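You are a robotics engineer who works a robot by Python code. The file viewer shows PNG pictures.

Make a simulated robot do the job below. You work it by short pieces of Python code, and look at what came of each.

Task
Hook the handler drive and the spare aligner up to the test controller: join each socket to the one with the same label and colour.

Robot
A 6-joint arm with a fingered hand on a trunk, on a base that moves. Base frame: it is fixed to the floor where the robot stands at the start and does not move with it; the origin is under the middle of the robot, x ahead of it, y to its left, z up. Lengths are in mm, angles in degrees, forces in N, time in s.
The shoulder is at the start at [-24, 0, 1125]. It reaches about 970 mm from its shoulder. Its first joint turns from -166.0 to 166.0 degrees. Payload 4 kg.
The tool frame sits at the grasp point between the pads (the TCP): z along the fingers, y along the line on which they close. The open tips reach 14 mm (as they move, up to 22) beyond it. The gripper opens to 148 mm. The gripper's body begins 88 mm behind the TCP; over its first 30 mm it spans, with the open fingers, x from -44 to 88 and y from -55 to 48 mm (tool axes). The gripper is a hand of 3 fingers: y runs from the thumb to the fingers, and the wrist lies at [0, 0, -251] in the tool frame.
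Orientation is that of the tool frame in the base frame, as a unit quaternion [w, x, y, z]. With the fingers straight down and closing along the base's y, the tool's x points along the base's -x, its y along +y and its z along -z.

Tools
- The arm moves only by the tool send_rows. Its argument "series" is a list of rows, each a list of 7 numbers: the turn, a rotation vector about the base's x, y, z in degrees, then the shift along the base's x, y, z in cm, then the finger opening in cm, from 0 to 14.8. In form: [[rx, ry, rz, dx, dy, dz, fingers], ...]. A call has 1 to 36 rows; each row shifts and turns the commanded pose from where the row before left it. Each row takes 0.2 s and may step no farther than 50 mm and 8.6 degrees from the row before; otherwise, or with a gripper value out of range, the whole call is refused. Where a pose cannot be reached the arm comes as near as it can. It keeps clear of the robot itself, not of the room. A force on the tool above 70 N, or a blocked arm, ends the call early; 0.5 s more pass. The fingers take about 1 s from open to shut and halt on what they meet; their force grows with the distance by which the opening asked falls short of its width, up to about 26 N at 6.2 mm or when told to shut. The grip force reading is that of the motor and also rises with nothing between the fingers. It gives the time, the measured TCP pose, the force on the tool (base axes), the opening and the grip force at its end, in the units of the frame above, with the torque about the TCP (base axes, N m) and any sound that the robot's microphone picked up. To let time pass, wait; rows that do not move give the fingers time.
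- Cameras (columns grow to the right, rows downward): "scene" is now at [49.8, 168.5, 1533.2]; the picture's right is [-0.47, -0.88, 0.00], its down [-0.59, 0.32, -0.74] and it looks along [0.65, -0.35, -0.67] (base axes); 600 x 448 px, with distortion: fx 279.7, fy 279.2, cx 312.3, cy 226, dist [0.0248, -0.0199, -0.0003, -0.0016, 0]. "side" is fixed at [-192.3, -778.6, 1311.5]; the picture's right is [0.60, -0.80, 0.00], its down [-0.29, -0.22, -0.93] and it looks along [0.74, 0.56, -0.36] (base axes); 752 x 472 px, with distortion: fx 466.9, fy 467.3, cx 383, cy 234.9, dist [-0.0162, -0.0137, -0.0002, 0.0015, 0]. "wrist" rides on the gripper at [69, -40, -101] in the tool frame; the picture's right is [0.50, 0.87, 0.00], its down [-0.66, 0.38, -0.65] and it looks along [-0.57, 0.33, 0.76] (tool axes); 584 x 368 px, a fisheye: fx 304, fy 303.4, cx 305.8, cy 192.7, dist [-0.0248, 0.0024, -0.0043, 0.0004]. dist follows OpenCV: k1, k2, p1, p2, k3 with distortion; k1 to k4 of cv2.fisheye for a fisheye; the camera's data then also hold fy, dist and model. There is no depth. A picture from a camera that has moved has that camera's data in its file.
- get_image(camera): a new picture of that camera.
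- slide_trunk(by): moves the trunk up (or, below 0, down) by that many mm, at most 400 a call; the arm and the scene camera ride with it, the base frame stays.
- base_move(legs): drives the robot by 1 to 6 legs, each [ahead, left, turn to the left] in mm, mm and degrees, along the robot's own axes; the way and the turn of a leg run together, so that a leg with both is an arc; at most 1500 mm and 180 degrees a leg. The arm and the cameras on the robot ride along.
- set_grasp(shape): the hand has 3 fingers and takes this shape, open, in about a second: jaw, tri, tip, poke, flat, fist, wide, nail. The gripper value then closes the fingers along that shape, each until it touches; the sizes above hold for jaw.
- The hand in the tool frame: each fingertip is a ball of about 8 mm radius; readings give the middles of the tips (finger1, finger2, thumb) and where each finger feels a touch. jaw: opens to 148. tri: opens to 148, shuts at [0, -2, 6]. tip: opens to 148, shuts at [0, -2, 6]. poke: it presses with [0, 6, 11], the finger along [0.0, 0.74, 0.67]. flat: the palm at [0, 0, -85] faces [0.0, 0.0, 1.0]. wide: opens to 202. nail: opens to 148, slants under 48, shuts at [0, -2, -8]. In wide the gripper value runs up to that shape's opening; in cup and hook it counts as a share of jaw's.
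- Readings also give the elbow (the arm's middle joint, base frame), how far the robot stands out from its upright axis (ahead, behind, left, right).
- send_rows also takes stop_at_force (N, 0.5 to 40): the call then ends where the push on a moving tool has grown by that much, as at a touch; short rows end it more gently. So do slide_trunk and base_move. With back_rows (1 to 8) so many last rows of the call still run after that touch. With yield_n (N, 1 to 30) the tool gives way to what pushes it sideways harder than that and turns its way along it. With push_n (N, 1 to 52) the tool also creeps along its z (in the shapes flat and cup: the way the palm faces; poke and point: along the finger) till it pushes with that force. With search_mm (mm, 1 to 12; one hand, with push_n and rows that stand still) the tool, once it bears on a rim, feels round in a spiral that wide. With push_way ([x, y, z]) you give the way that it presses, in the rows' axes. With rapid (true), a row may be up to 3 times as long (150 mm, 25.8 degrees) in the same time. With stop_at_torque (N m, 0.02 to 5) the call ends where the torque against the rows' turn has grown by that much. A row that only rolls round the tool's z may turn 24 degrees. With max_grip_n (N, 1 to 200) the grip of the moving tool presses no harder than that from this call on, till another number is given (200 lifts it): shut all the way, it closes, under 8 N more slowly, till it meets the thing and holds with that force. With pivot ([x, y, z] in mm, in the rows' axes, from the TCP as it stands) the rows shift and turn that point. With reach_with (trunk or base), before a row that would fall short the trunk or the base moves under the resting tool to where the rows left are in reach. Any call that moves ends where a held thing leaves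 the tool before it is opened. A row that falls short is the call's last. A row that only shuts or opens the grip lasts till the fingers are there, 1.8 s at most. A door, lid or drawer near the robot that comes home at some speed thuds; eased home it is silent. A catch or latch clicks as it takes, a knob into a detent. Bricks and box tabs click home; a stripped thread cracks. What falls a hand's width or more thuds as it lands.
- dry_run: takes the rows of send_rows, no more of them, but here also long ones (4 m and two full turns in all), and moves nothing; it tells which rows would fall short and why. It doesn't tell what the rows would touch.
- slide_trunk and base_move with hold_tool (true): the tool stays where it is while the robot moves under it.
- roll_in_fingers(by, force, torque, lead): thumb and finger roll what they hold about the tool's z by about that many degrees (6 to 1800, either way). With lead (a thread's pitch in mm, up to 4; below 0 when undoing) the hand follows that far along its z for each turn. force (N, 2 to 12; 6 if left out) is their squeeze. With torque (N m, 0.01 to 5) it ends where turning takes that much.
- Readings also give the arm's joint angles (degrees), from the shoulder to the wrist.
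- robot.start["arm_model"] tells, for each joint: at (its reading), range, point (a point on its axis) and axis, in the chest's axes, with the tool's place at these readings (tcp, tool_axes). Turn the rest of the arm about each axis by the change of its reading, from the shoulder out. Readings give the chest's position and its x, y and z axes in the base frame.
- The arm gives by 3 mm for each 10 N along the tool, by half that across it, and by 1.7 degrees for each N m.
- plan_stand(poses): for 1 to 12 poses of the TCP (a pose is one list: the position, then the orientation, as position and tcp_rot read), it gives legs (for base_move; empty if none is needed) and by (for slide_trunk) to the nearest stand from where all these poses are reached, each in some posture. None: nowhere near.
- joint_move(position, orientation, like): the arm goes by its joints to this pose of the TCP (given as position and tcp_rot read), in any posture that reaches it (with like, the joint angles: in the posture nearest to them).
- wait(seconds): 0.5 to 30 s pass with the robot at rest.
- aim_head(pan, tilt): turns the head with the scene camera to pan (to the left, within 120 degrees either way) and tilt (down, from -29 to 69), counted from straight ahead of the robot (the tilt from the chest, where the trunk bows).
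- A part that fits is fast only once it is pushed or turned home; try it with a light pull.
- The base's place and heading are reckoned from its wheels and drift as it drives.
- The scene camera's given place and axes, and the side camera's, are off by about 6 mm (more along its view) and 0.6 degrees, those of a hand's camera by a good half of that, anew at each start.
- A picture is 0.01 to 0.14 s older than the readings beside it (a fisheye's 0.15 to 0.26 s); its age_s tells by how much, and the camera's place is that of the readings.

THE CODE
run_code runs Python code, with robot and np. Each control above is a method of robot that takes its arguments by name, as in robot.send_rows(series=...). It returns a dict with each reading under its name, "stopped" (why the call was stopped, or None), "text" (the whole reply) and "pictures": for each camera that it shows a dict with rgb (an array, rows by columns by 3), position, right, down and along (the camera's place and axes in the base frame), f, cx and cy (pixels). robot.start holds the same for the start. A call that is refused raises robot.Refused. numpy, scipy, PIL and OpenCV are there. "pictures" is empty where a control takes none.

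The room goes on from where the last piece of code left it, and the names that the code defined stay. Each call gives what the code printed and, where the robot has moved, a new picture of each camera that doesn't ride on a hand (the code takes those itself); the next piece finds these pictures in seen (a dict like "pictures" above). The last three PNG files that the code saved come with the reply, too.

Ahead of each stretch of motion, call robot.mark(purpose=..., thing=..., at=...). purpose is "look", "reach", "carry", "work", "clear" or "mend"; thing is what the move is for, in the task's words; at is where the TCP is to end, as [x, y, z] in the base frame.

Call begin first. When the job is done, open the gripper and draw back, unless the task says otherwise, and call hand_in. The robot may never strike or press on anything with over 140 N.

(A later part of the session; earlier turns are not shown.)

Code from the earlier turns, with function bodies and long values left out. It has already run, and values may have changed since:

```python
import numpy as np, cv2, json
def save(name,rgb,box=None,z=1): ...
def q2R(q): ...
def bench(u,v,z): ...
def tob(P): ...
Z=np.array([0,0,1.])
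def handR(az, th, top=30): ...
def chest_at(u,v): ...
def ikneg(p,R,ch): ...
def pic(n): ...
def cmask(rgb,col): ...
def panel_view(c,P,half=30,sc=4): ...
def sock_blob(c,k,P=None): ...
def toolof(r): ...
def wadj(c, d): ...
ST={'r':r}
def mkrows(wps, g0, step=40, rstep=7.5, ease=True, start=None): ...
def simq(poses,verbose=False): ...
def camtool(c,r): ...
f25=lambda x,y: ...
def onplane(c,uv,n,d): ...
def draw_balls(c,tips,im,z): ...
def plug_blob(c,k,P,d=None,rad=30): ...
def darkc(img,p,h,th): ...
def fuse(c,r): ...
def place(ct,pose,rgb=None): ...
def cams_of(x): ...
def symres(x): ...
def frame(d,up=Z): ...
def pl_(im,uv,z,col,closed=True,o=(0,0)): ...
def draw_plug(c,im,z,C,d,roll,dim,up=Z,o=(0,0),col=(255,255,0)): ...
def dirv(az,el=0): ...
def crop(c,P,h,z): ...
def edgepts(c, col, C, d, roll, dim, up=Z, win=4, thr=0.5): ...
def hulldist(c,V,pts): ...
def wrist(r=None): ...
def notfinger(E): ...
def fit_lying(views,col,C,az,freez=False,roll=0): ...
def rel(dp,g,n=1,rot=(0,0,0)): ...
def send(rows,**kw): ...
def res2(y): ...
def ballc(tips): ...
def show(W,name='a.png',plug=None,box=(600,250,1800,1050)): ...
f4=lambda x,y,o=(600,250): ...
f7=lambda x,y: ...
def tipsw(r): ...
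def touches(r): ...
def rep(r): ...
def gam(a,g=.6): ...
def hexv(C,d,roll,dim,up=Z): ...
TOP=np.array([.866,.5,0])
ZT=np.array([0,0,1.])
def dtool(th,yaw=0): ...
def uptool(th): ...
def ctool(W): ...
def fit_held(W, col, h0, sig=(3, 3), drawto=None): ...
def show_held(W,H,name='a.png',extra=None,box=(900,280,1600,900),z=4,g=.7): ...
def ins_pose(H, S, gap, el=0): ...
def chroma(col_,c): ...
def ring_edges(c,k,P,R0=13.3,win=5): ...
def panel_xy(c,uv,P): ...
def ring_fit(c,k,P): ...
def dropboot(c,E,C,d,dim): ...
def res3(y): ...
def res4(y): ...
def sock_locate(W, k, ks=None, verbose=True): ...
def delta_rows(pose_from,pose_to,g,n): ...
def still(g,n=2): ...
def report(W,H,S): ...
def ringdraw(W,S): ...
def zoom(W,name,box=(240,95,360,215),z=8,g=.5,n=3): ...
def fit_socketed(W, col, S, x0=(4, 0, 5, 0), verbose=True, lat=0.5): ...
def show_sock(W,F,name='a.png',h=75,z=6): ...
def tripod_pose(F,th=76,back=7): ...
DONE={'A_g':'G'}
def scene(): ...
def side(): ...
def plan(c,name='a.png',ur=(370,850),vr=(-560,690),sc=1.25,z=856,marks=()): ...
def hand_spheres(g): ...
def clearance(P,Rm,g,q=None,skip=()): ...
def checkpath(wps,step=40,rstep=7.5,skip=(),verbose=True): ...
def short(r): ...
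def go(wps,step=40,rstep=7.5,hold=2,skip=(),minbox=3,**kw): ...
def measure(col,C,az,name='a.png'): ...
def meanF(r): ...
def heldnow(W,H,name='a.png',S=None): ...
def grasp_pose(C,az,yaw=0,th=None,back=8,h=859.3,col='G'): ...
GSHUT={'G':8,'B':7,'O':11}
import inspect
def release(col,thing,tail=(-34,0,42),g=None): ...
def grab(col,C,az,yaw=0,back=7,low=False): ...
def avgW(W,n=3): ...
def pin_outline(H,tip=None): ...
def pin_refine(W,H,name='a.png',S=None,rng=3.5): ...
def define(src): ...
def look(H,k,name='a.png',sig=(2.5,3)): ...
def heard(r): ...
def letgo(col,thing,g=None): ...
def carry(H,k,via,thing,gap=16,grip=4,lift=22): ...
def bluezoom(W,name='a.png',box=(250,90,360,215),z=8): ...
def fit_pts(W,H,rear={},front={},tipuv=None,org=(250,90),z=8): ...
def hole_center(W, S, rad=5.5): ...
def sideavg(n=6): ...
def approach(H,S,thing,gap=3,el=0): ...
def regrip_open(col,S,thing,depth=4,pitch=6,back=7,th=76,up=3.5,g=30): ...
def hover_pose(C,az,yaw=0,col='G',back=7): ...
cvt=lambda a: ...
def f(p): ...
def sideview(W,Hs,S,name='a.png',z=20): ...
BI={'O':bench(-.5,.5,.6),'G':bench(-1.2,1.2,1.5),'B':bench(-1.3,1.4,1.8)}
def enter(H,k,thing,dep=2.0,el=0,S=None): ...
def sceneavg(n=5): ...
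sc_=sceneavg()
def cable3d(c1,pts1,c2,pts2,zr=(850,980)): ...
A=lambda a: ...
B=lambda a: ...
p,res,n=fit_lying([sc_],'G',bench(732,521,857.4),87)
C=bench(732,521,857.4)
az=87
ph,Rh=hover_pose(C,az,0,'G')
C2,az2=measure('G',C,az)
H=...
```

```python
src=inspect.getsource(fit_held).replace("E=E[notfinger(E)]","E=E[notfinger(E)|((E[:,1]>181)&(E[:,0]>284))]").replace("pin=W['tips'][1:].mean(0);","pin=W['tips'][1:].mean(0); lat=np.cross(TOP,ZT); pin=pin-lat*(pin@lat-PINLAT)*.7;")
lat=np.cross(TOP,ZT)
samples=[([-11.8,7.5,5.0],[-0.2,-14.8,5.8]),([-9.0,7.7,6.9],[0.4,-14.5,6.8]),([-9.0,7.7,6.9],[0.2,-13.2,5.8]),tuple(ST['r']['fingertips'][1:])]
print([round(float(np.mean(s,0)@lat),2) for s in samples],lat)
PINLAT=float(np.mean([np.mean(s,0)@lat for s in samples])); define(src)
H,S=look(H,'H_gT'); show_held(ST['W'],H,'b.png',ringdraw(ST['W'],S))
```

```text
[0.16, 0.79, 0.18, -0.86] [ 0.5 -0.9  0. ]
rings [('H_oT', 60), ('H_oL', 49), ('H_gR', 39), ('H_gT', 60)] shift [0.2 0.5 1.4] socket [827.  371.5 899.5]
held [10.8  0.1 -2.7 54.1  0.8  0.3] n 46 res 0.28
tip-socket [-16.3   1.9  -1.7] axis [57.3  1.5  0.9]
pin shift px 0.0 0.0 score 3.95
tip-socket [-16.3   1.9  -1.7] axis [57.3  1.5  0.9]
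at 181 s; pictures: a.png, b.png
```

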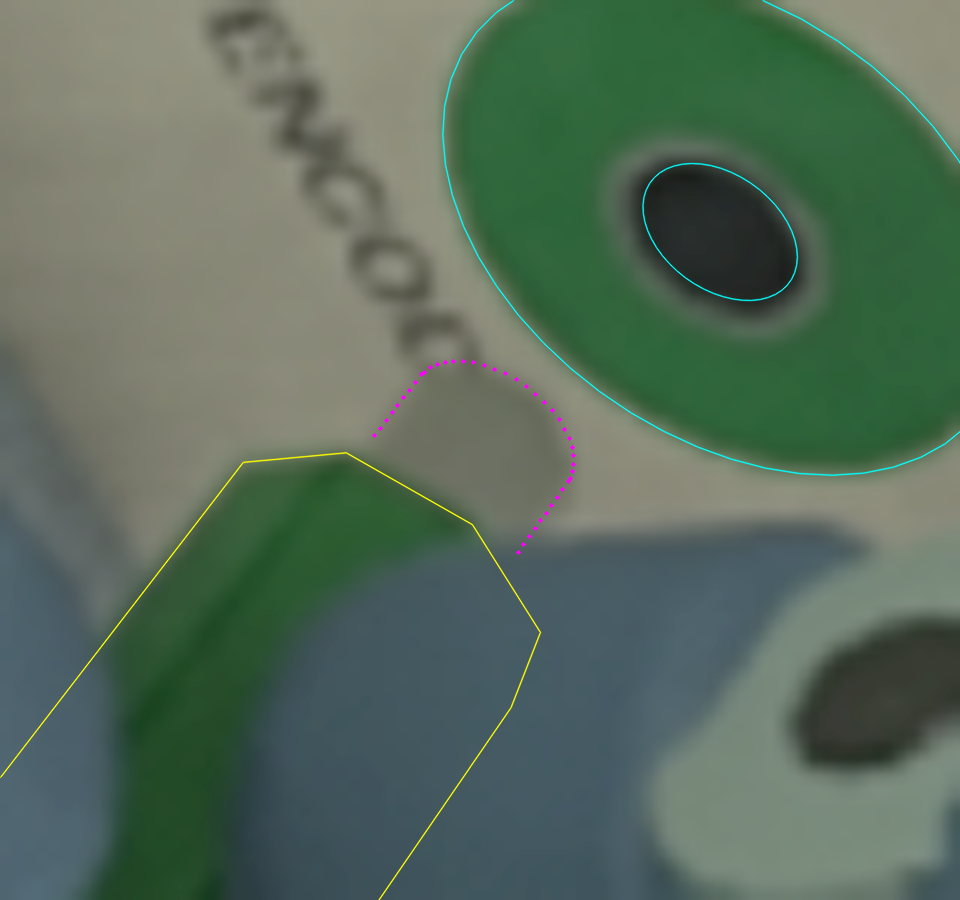

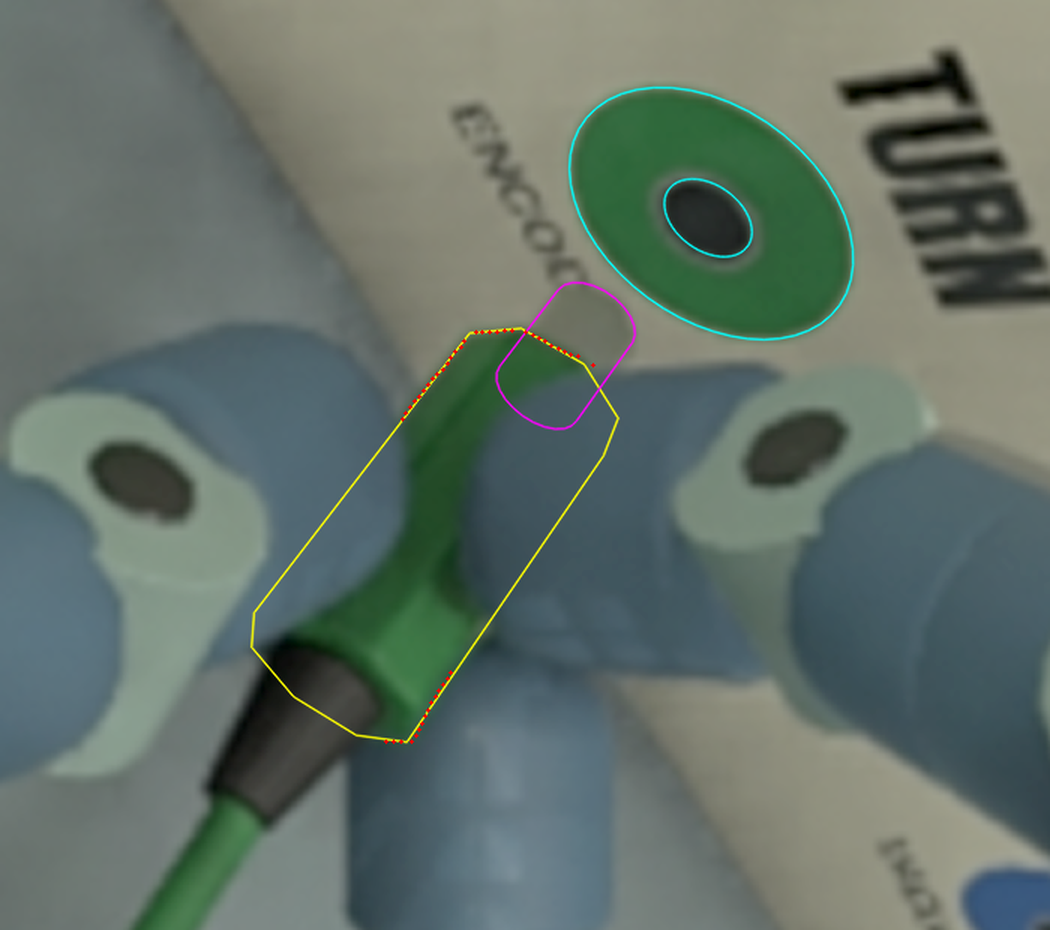

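```python
BI['G']=bench(-1.4,1.5,1.8)
H,S=enter(H,'H_gT','green TURN lead, handler end',dep=2.0,el=.5)
```

```text
t 182.7 TCP [791.2 372.8 912.6] F [-0.8  0.3 -0.6] gap 13.9 grip 2.7 ['mean force: [-0.22, 0.18, -0.05]'] 
  tips [[798.5, 372.7, 917.8], [791.0, 359.4, 903.7], [790.9, 384.4, 904.3]] touch rel [None, [1.0, 5.7, -0.6], [0.8, -5.1, -0.4]]
F [-0.3  0.1 -0.1]
rings [('H_oT', 60), ('H_oL', 28), ('H_gR', 52), ('H_gT', 29)] shift [0.  0.4 0.5] socket [826.8 371.2 898.7]
held [10.6  0.  -2.3 53.7  2.4  7.2] n 38 res 0.21
tip-socket [-0.8  2.   3.8] axis [57.3  1.4  1.3]
pin shift px 0.5 3.0 score 1.28
tip-socket [-1.6  0.8  3.9] axis [57.3  1.4  1.3]
at 183 s; pictures: scene, side, a.png
```

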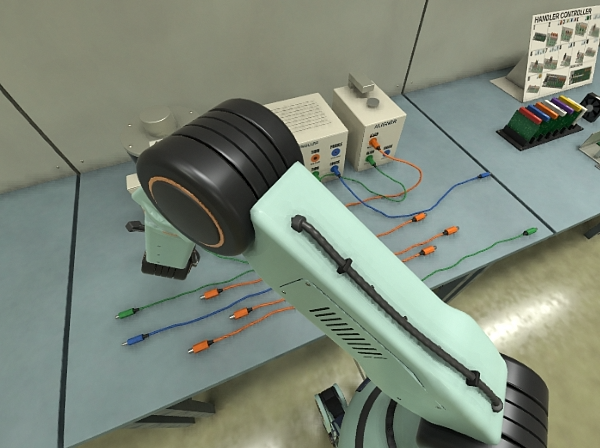

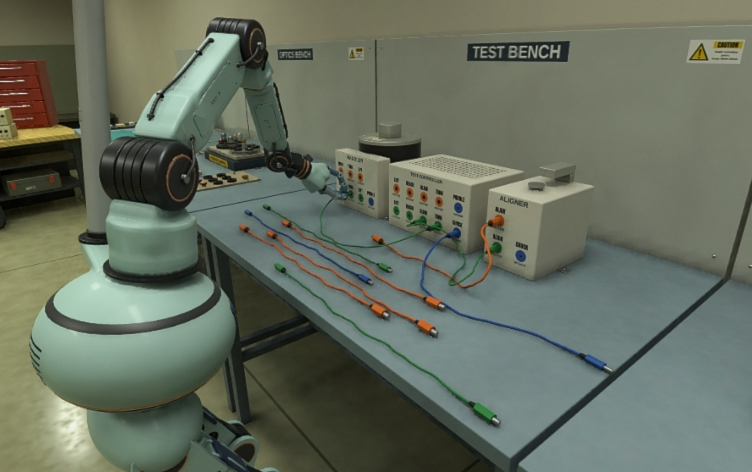

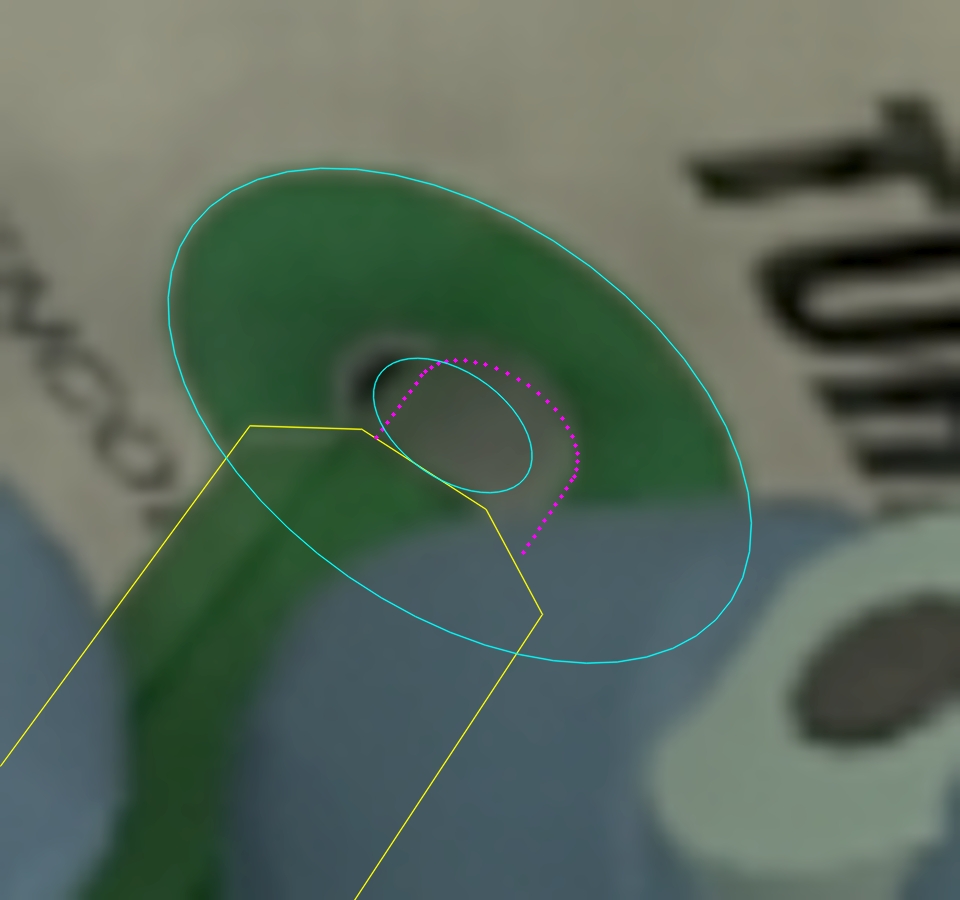

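```python
g=7
r=send(rel(bench(0,0,-2.0),g,1)+rel(bench(3.2,0,-.2),g,3)+still(g,2)); rep(r); print('F',tob(meanF(r)))
H,S=look(H,'H_gT')
```

```text
t 184.1 TCP [792.5 374.9 912.1] F [-5.   0.3 -0.7] gap 13.3 grip 3.6 ['mean force: [-3.8, 0.82, 0.18]'] 
  tips [[799.8, 374.7, 917.3], [792.7, 361.8, 901.7], [794.3, 387.2, 902.7]] touch rel [None, [0.1, 6.2, 1.3], [-0.7, -5.5, -0.2]]
F [-3.9 -0.1  0.2]
rings [('H_oT', 60), ('H_oL', 32), ('H_gR', 50), ('H_gT', 26)] shift [0.2 1.  2.2] socket [827.  371.9 900.3]
held [ 8.8  0.1 -2.  49.8  2.5  6.8] n 39 res 0.25
tip-socket [-0.6  2.4  2.8] axis [57.   1.5  5.2]
pin shift px 1.0 3.5 score 0.9
tip-socket [-1.4  0.8  3. ] axis [57.   1.5  5.2]
at 184 s; pictures: scene, side, a.png
```

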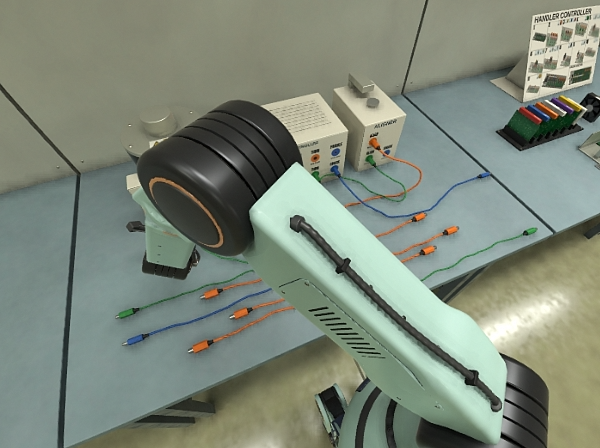

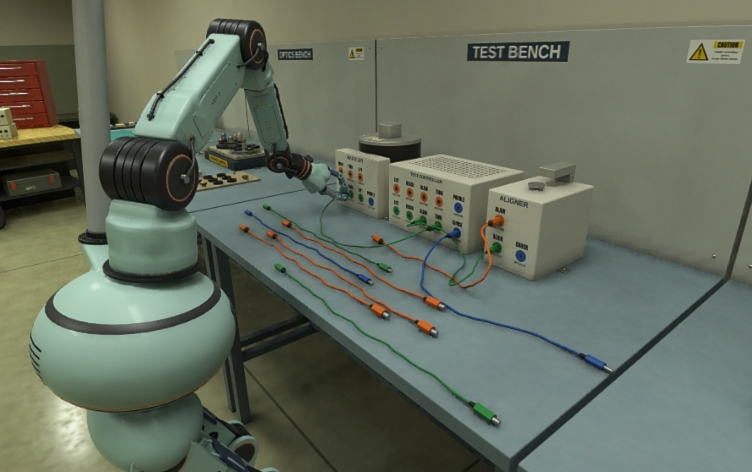

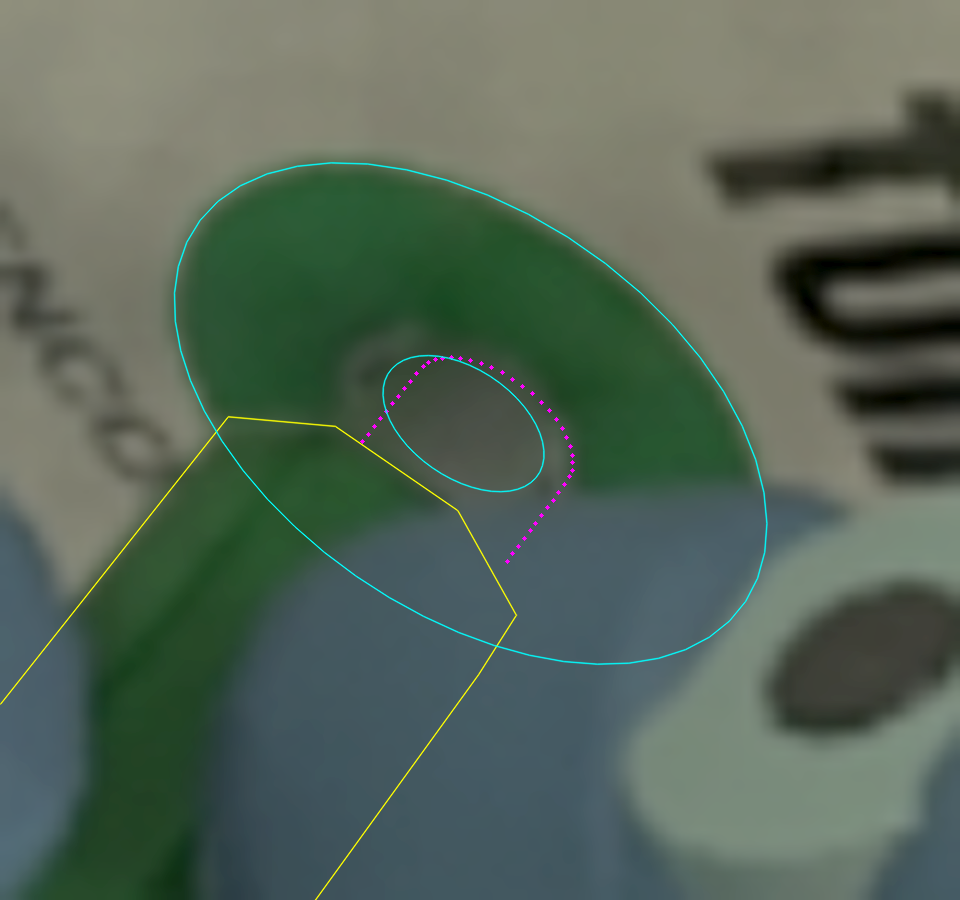

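```python
r=send(rel(bench(-3.8,0,0),g,1)+rel(bench(-.4,0,-1.0),g,1)+still(g,2)); rep(r); print('F',tob(meanF(r)))
H,S=look(H,'H_gT')
```

```text
t 185.0 TCP [790.3 373.5 911. ] F [ 0.4 -0.7 -0.6] gap 13.9 grip 3.1 ['mean force: [0.05, -0.13, -0.59]'] 
  tips [[797.6, 373.4, 916.2], [790.4, 360.0, 901.3], [790.3, 385.8, 902.8]] touch rel [None, [0.9, 5.5, 0.2], [0.7, -6.4, -0.7]]
F [ 0.1 -0.1 -0.6]
rings [('H_oT', 60), ('H_oL', 36), ('H_gR', 48), ('H_gT', 30)] shift [0.2 0.7 1.5] socket [827.  371.6 899.6]
held [10.1 -0.  -2.2 50.6  3.3  1.6] n 39 res 0.19
tip-socket [-2.2  2.8  2.5] axis [57.1  2.2  4.5]
pin shift px -1.25 2.25 score 1.77
tip-socket [-3.1  2.2  2. ] axis [57.1  2.2  4.5]
at 185 s; pictures: scene, side, a.png
```

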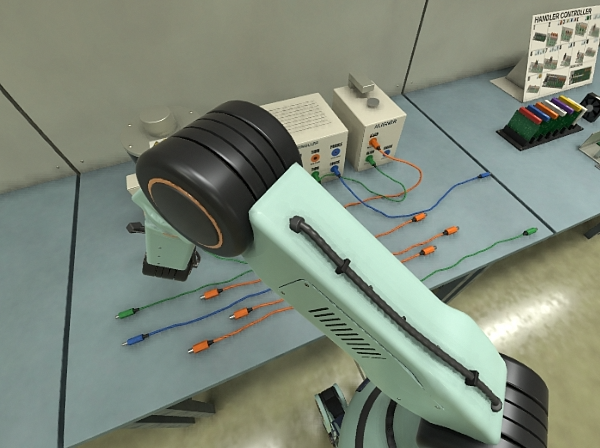

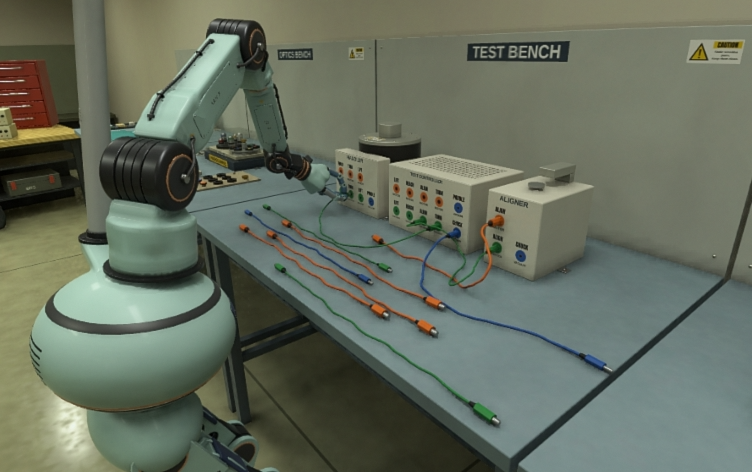

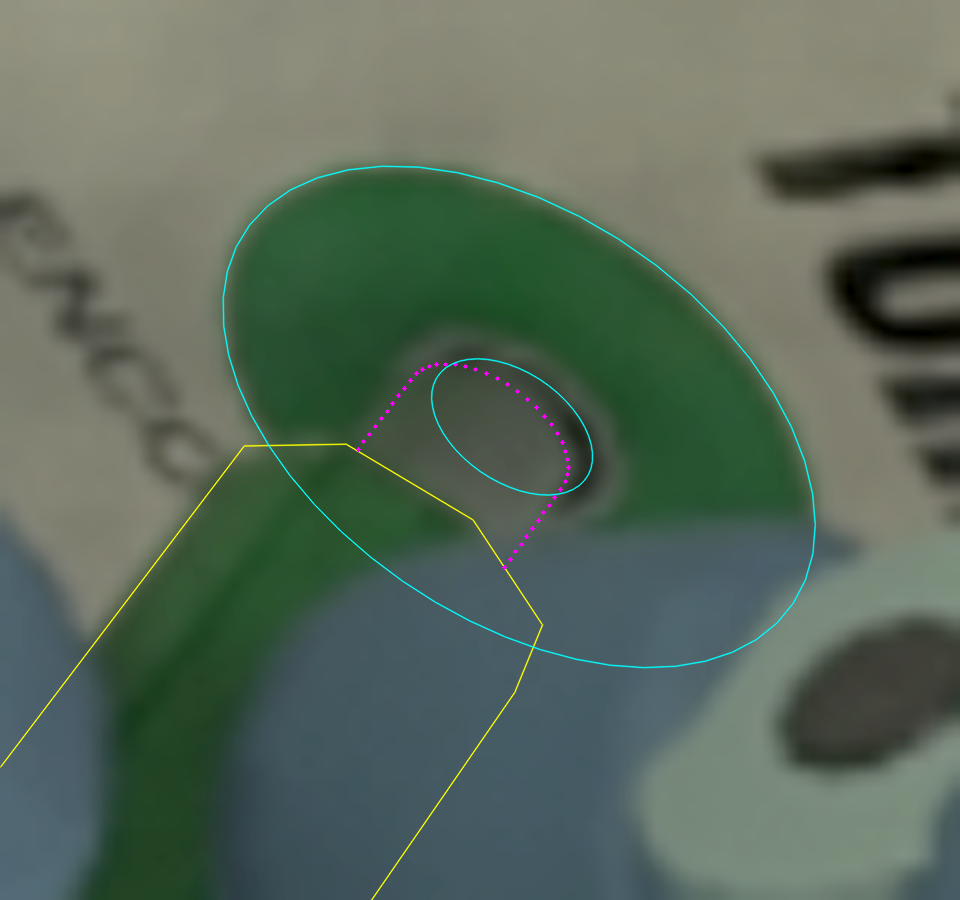

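```python
r=send(rel(bench(.8,-.5,.1),g,1)+rel(bench(3,0,.2),g,2)+rel(bench(1.2,0,.8),g,1)+still(g,2)); rep(r); print('F',tob(meanF(r)))
H,S=look(H,'H_gT'); zoom(ST['W'],'b.png',(240,90,370,215),7,.6)
```

```text
t 186.3 TCP [794.6 372.6 910.9] F [-2.7 -0.3  0.1] gap 13.6 grip 3.4 ['mean force: [-2.89, 0.66, -0.68]'] 
  tips [[801.9, 372.5, 916.1], [794.8, 359.1, 901.2], [795.0, 385.6, 900.8]] touch rel [None, [0.8, 6.0, 0.5], [-0.9, -7.3, 0.8]]
F [-3.  -0.1 -0.7]
rings [('H_oT', 60), ('H_oL', 30), ('H_gR', 51), ('H_gT', 27)] shift [0.9 0.1 1.3] socket [827.6 371.  899.3]
held [ 9.4 -0.2 -1.7 51.7  1.8  3.1] n 38 res 0.28
tip-socket [1.2 1.5 1.8] axis [57.2  0.7  3.2]
pin shift px -1.75 1.5 score 1.01
tip-socket [0.3 1.3 1.1] axis [57.2  0.7  3.2]
at 186 s; pictures: scene, side, a.png, b.png
```

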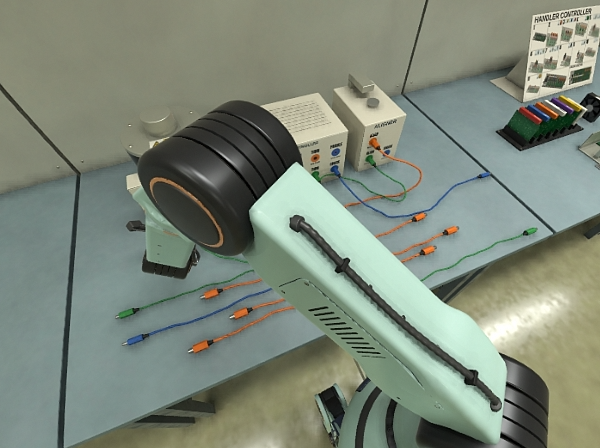

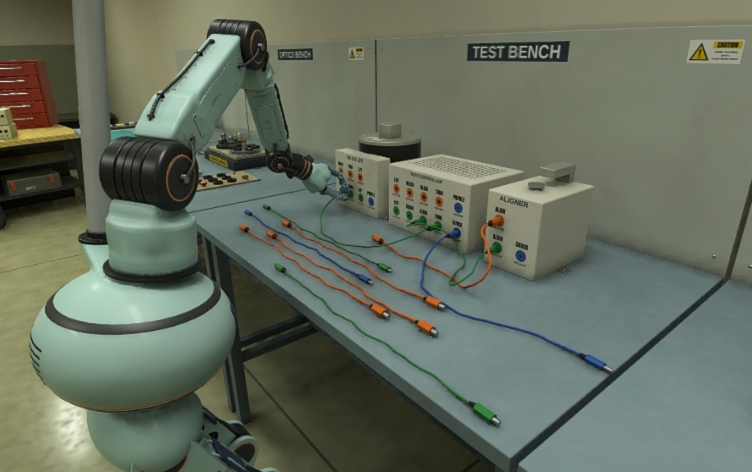

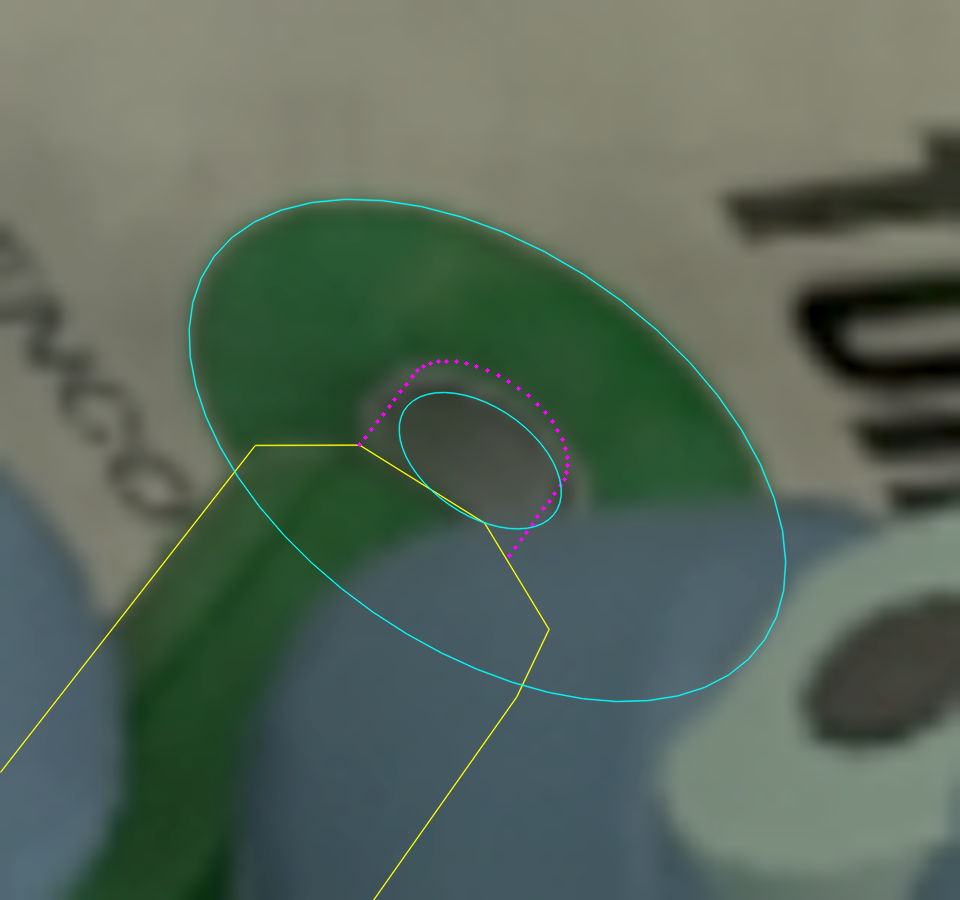

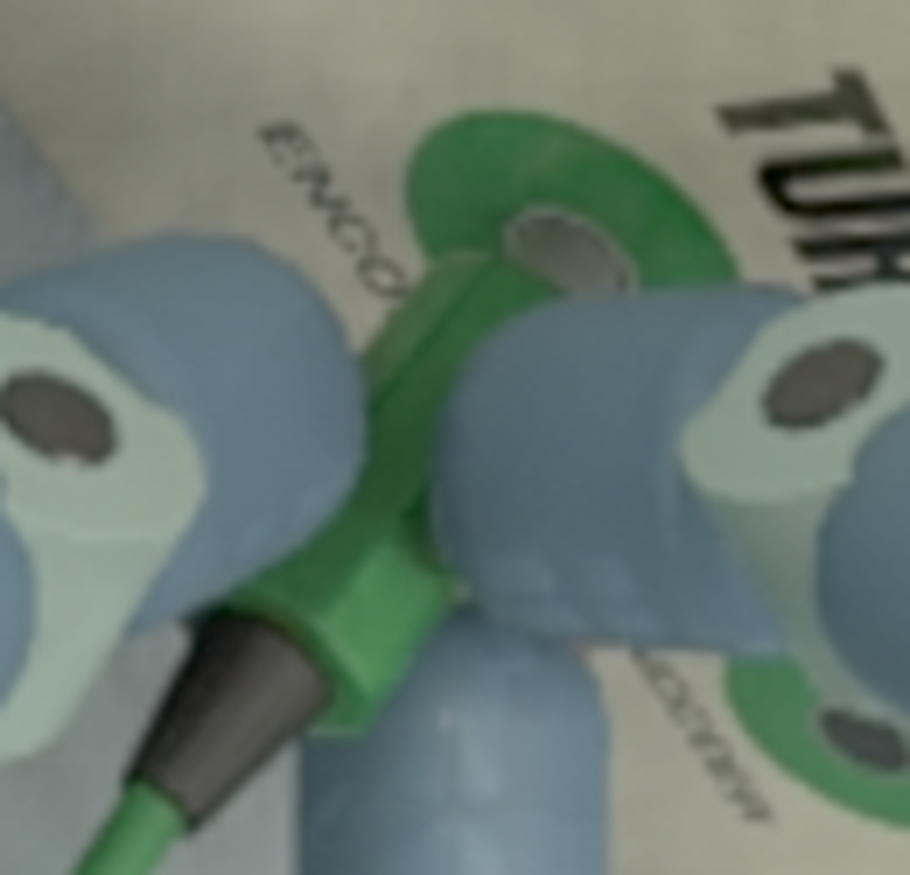

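```python
r=send(rel(bench(.5,0,.6),0,1)+still(0,2),max_grip_n=10); rep(r); print('F',tob(meanF(r)))
tt=[None if t is None else tob(toolof(r)[1]@(np.array(t)-c)) for t,c in zip(touches(r),r['fingertips'])]
if tt[1] is not None and tt[2] is not None and tt[1][2]+tt[2][2]>-2.5:
    r=send(rel(bench(12.5,0,0),0,7)+still(0,2),max_grip_n=12,stop_at_force=13); rep(r); print('F',tob(meanF(r)))
W=avgW(wrist()); zoom(W,'b.png',(240,90,370,215),7,.6)
```

```text
t 187.2 TCP [793.8 373.8 912. ] F [-3.   0.3  0.3] gap 12.6 grip 10.1 ['mean force: [-2.5, 0.16, 0.38]'] 
  tips [[797.8, 372.8, 914.8], [794.6, 361.0, 903.9], [794.2, 385.1, 903.7]] touch rel [[5.5, -1.1, -5.9], [-0.1, 4.9, -1.5], [-0.6, -4.9, -0.0]]
F [-2.5 -0.4  0.4]
t 189.1 TCP [804.  372.9 911.5] F [-11.    0.5   2.5] gap 12.1 grip 12.1 ['mean force: [-10.33, 2.53, 2.14]', 'heard: snap'] 
  tips [[807.7, 372.7, 913.4], [804.2, 360.6, 901.8], [804.5, 384.1, 903.2]] touch rel [[4.8, -0.4, -7.5], [0.1, 3.6, 1.0], [-0.4, -5.4, -0.9]]
F [-10.6  -0.    2.1]
at 189 s; pictures: scene, side, b.png
```

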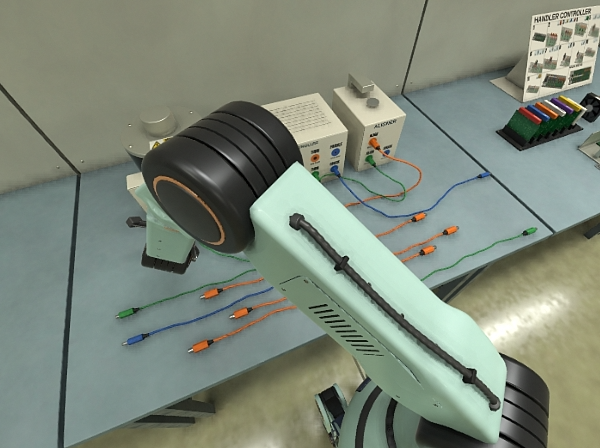

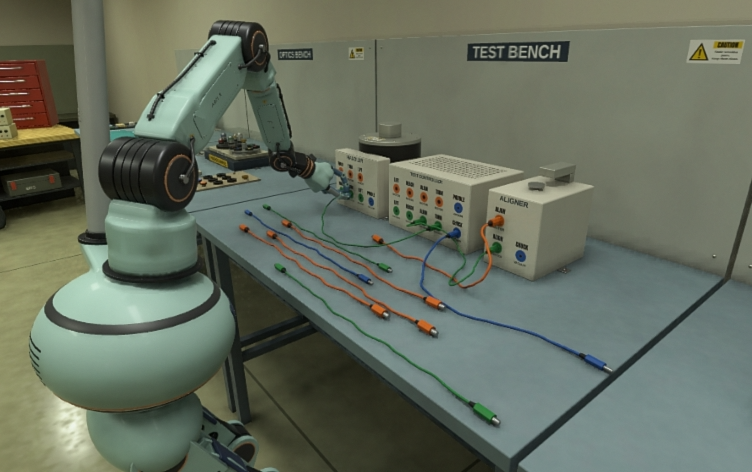

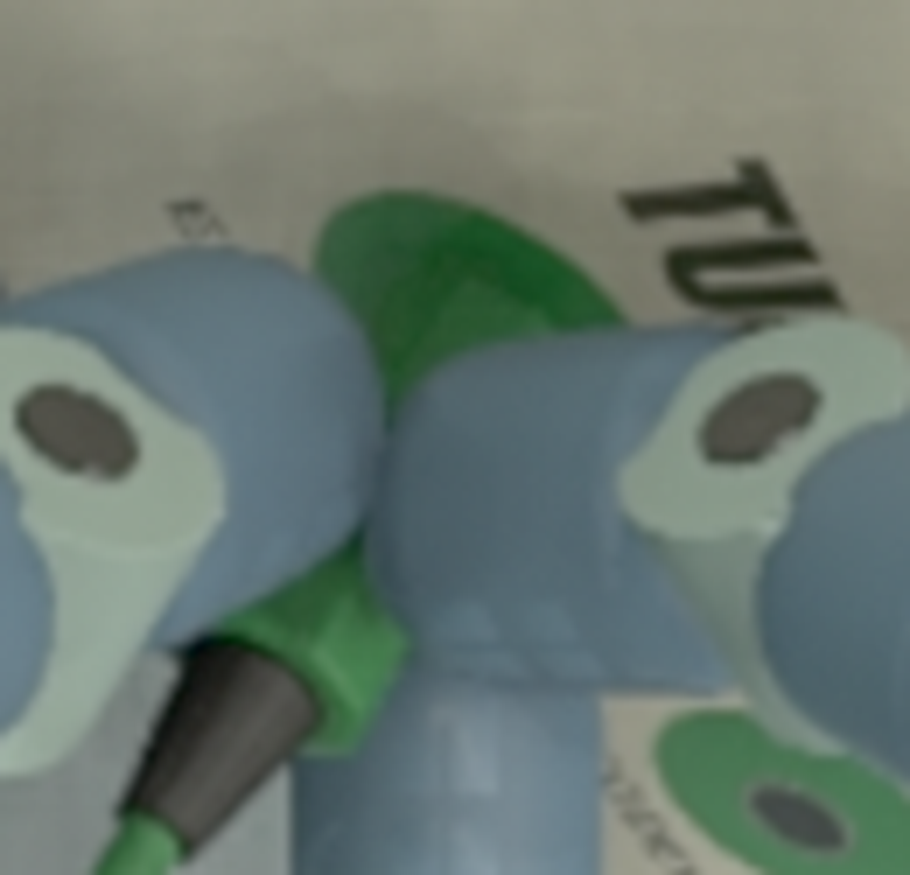

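```python
DONE['H_gT']='G'
C=bench(717,88,858.8); az=82
r=letgo('G','green TURN lead')
ph,Rh=hover_pose(C,az,-3,'O')
robot.mark(purpose='reach',thing='orange ALIGN lead, controller end',at=[float(a) for a in grasp_pose(C,az,col='O')[0]])
r=go([(bench(742,355,950),handR(3,55),30),(bench(705,130,950),handR(55,55),32),(ph+Z*4,Rh,32)],step=42,rstep=8)
C2,az2=measure('O',C,az); save('c.png',ST['W']['rgb'],None,2)
pg,Rg=grasp_pose(C2,az2,-3,col='O',back=7.5); print(clearance(pg,Rg,32))
```

```text
t 190.4 TCP [785.5 371.4 911.8] F [0.3 0.2 0. ] gap 30.1 grip 0.1 [] 
12 rows {'box': (34.0, 'row', 0, np.int64(0)), 'table': (18.3, 'row', 11, np.int64(10)), 'plug': (18.6, 'row', 0, np.int64(20), 'H_gT')} J4 -115.0 60.0 J5 -38.0 J6 27.0 91.0 maxstep 24.0
t 193.4 TCP [712.3  63.3 894.5] F [-0.6 -0.5  0.1] gap 32.0 grip 0.1 ['mean force: [-0.18, 0.14, -0.13]'] 
plug [711.5  93.9 858.8] 1161.6 moved [-5.5  5.9 -0. ] n 99 res 0.22
{'box': (np.float64(66.72799295453399), np.int64(16)), 'table': (np.float64(-3.7147025109629794), np.int64(10)), 'plug': (np.float64(32.67915393002088), np.int64(16), 'C_gA')}
at 193 s; pictures: scene, side, a.png, c.png
```

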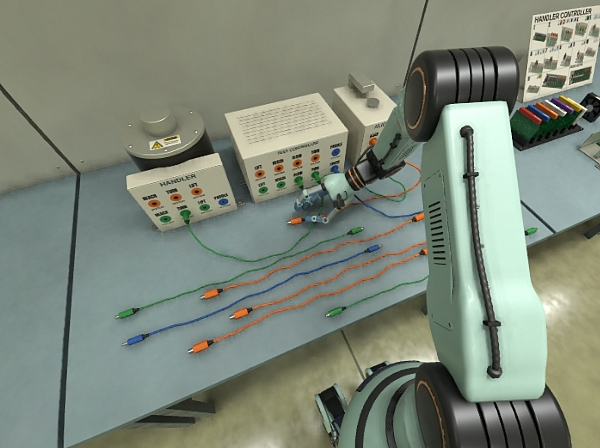

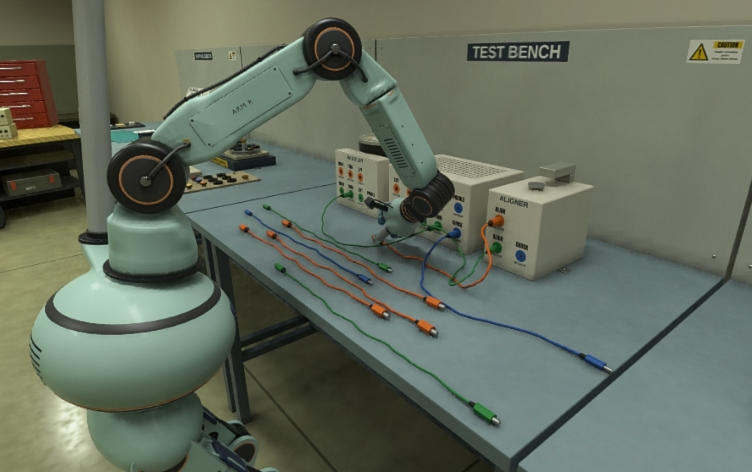

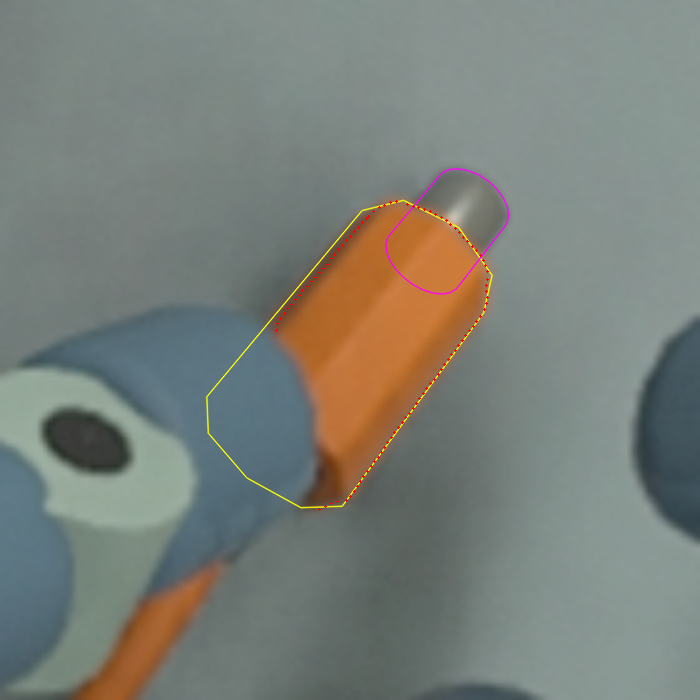

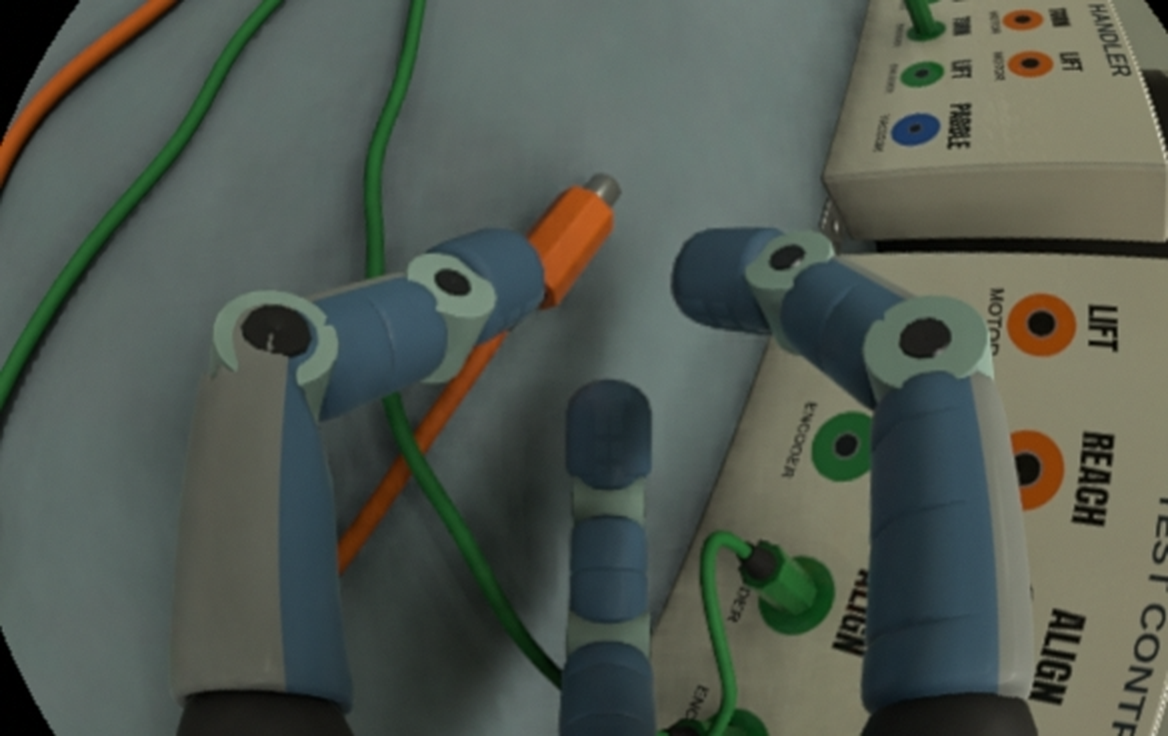

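```python
az2=(az2+180)%360-180
H=grab('O',C2,az2,0,back=7.5)
```

```text
t 194.8 TCP [708.9  86.2 871.8] F [-2.6  0.5  7.6] gap 31.9 grip 0.1 ['mean force: [-2.44, 1.3, 7.89]'] 
  tips [[712.7, 104.8, 887.0], [729.9, 81.5, 859.7], [689.5, 86.1, 860.0]] touch rel [None, [3.0, -0.2, -8.9], [1.9, 4.7, -9.1]]
t 196.0 TCP [709.6  86.3 870.3] F [ 0.  -0.9  0.5] gap 18.0 grip 2.9 ['mean force: [0.23, 0.42, -0.16]'] 
  tips [[710.6, 96.1, 877.0], [725.7, 84.4, 860.9], [696.5, 88.6, 860.2]] touch rel [None, [-6.1, 0.1, -0.5], [4.6, -0.8, 1.4]]
held [10.1 -1.7 -2.3 55.2  4.   5.3] n 83 res 0.49
at 196 s; pictures: scene, side, a.png, c.png
```

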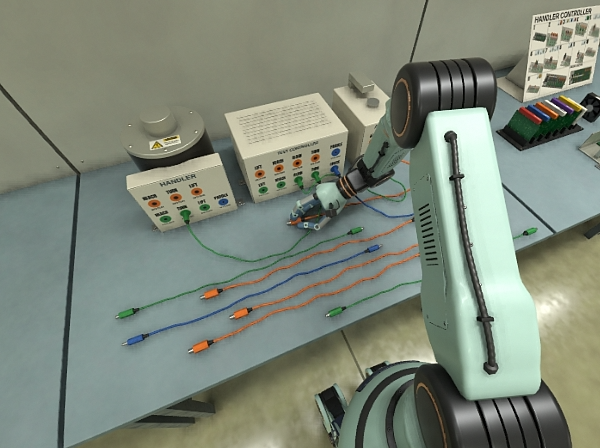

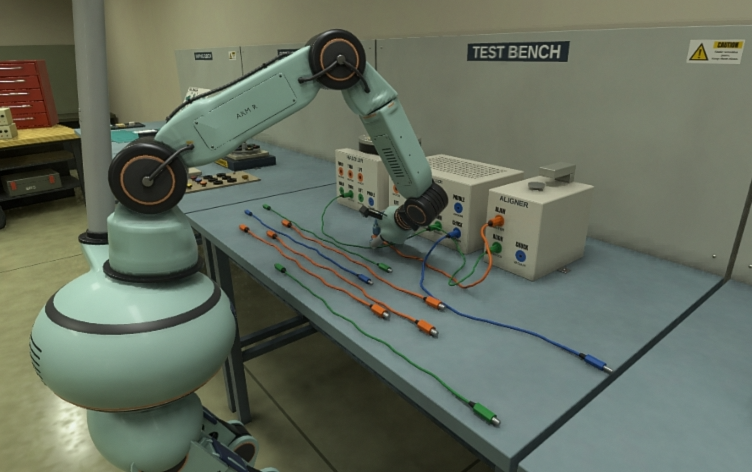

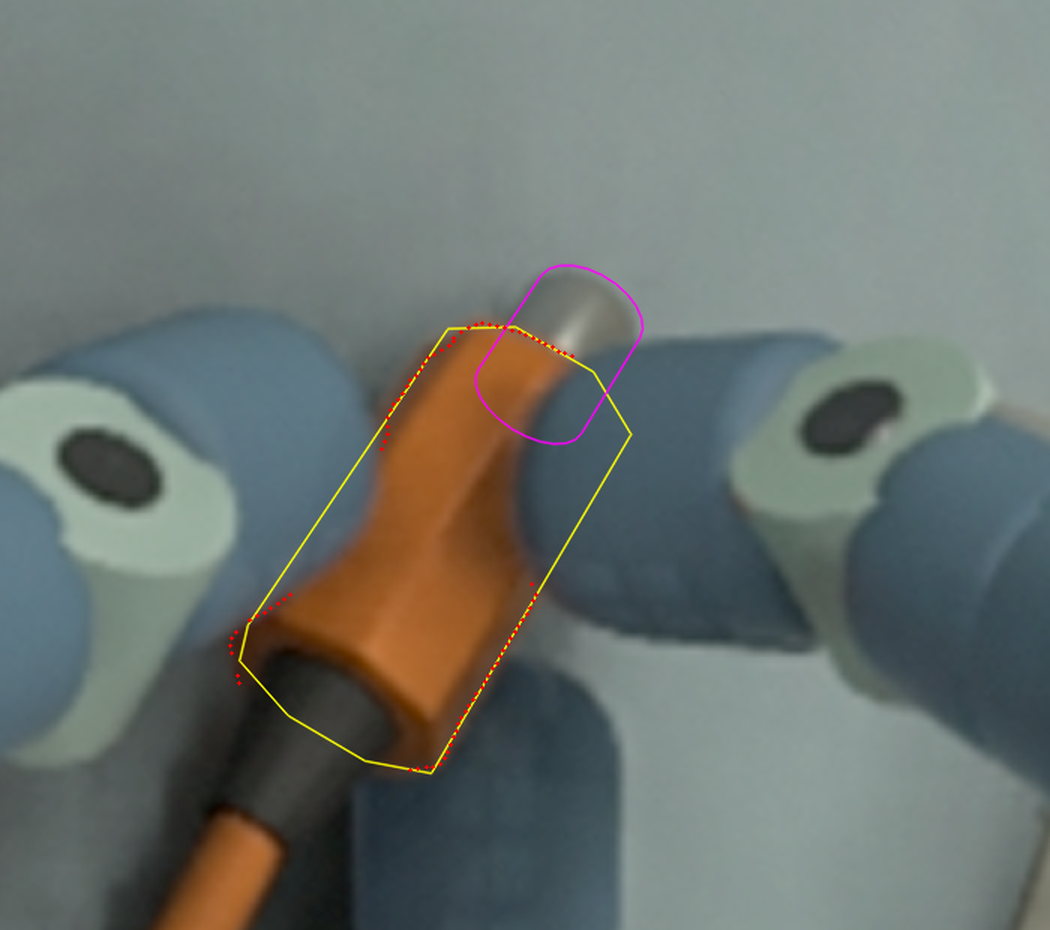

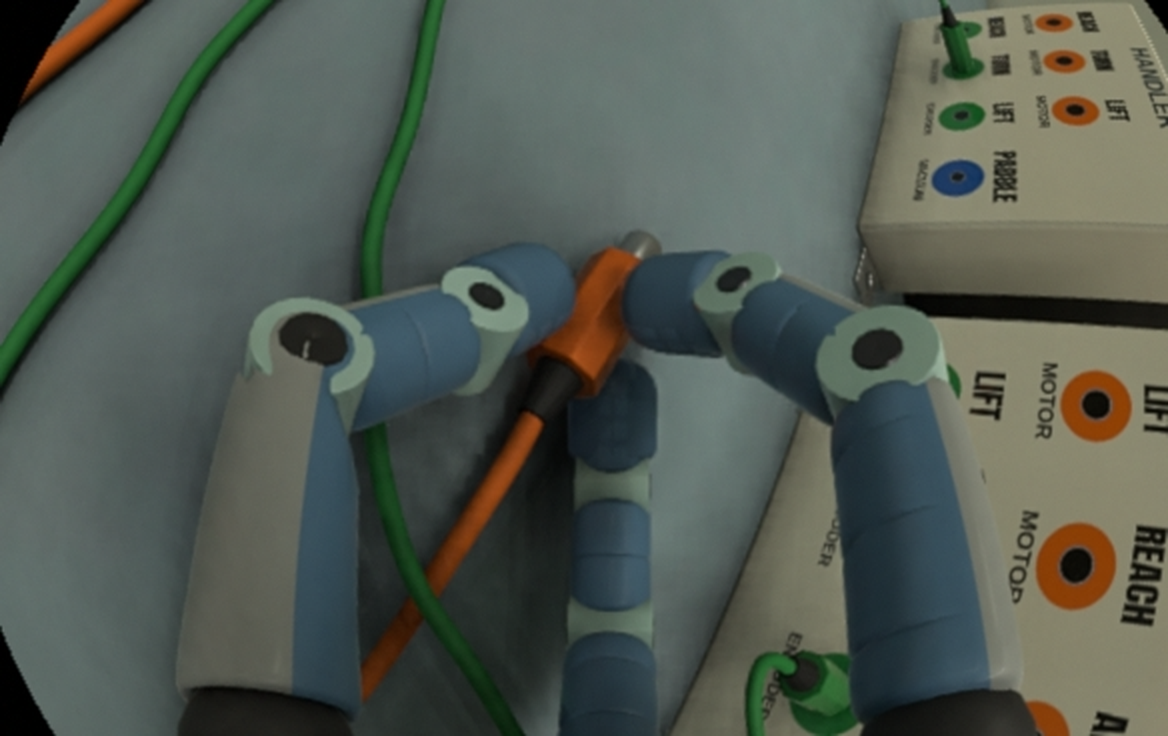

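```python
src=inspect.getsource(fit_held).replace("def fit_held(","def fit_held0(").replace("h[5]/6]","(h[5]-h0[5])/10]").replace("; print('held',h,'n',len(E),'res',np.median(np.abs(so.fun[:len(E)])).round(2)); return H","; return H")
src=src.replace("    print('held',h,'n',len(E),'res',np.median(np.abs(so.fun[:len(E)])).round(2)); return H","    H['res']=np.mean(np.minimum(np.abs(so.fun[:len(E)]),1.5)); return H")
define(src)
def fit_held(W,col,h0,sig=(3,3)):
    Hs=[fit_held0(W,col,np.r_[np.array(h0[:5],float),ro],sig) for ro in(0,-15,15)]
    sc=[Hh['res']+.002*abs(Hh['h'][5]) for Hh in Hs]; H=Hs[int(np.argmin(sc))]; print('held',H['h'],'n',len(H['E']),'res',np.round([Hh['res'] for Hh in Hs],2)); return H
H=fit_held(wrist(),'O',[8,0,-1,55,0,0],sig=(2,3))
H,S=carry(H,'C_oA',[(bench(712,105,925),handR(65,55)),(bench(742,55,970),handR(18,55))],'orange ALIGN lead, controller end',grip=8,gap=13)
```

```text
held [ 9.1 -0.4 -1.3 55.7  2.5 13.9] n 83 res [0.6 0.6 0.6]
14 rows {'box': (27.8, 'row', 13, np.int64(0)), 'table': (20.2, 'row', 0, np.int64(20)), 'plug': (23.9, 'row', 0, np.int64(16), 'C_gA')} J4 -115.0 2.0 J5 -35.0 J6 59.0 90.0 maxstep 14.0
t 199.3 TCP [778.9  42.  974.6] F [ 0.8 -0.5  0.1] gap 16.6 grip 5.3 ['mean force: [0.92, 0.06, -0.72]'] 
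  tips [[787.4, 41.2, 980.7], [779.3, 27.1, 966.4], [778.2, 55.3, 964.9]] touch rel [[2.9, -1.0, -6.8], [-0.2, 6.0, -1.0], [1.1, -5.2, 1.2]]
rings [('C_oR', 38), ('C_oA', 54), ('C_gR', 60), ('C_gA', 20)] shift [-0.4  0.5  1.4] socket [826.5  40.4 964.6]
held [10.3 -0.1 -1.  59.4  0.8  0.9] n 63 res [0.5 0.5 0.5]
tip-socket [-11.9  -0.   -2.7] axis [57.1 -1.5 -3.9]
pin shift px 0.5 -0.75 score 2.46
tip-socket [-11.6   0.1  -2.5] axis [57.1 -1.5 -3.9]
at 201 s; pictures: scene, side, a.png, c.png, b.png
```

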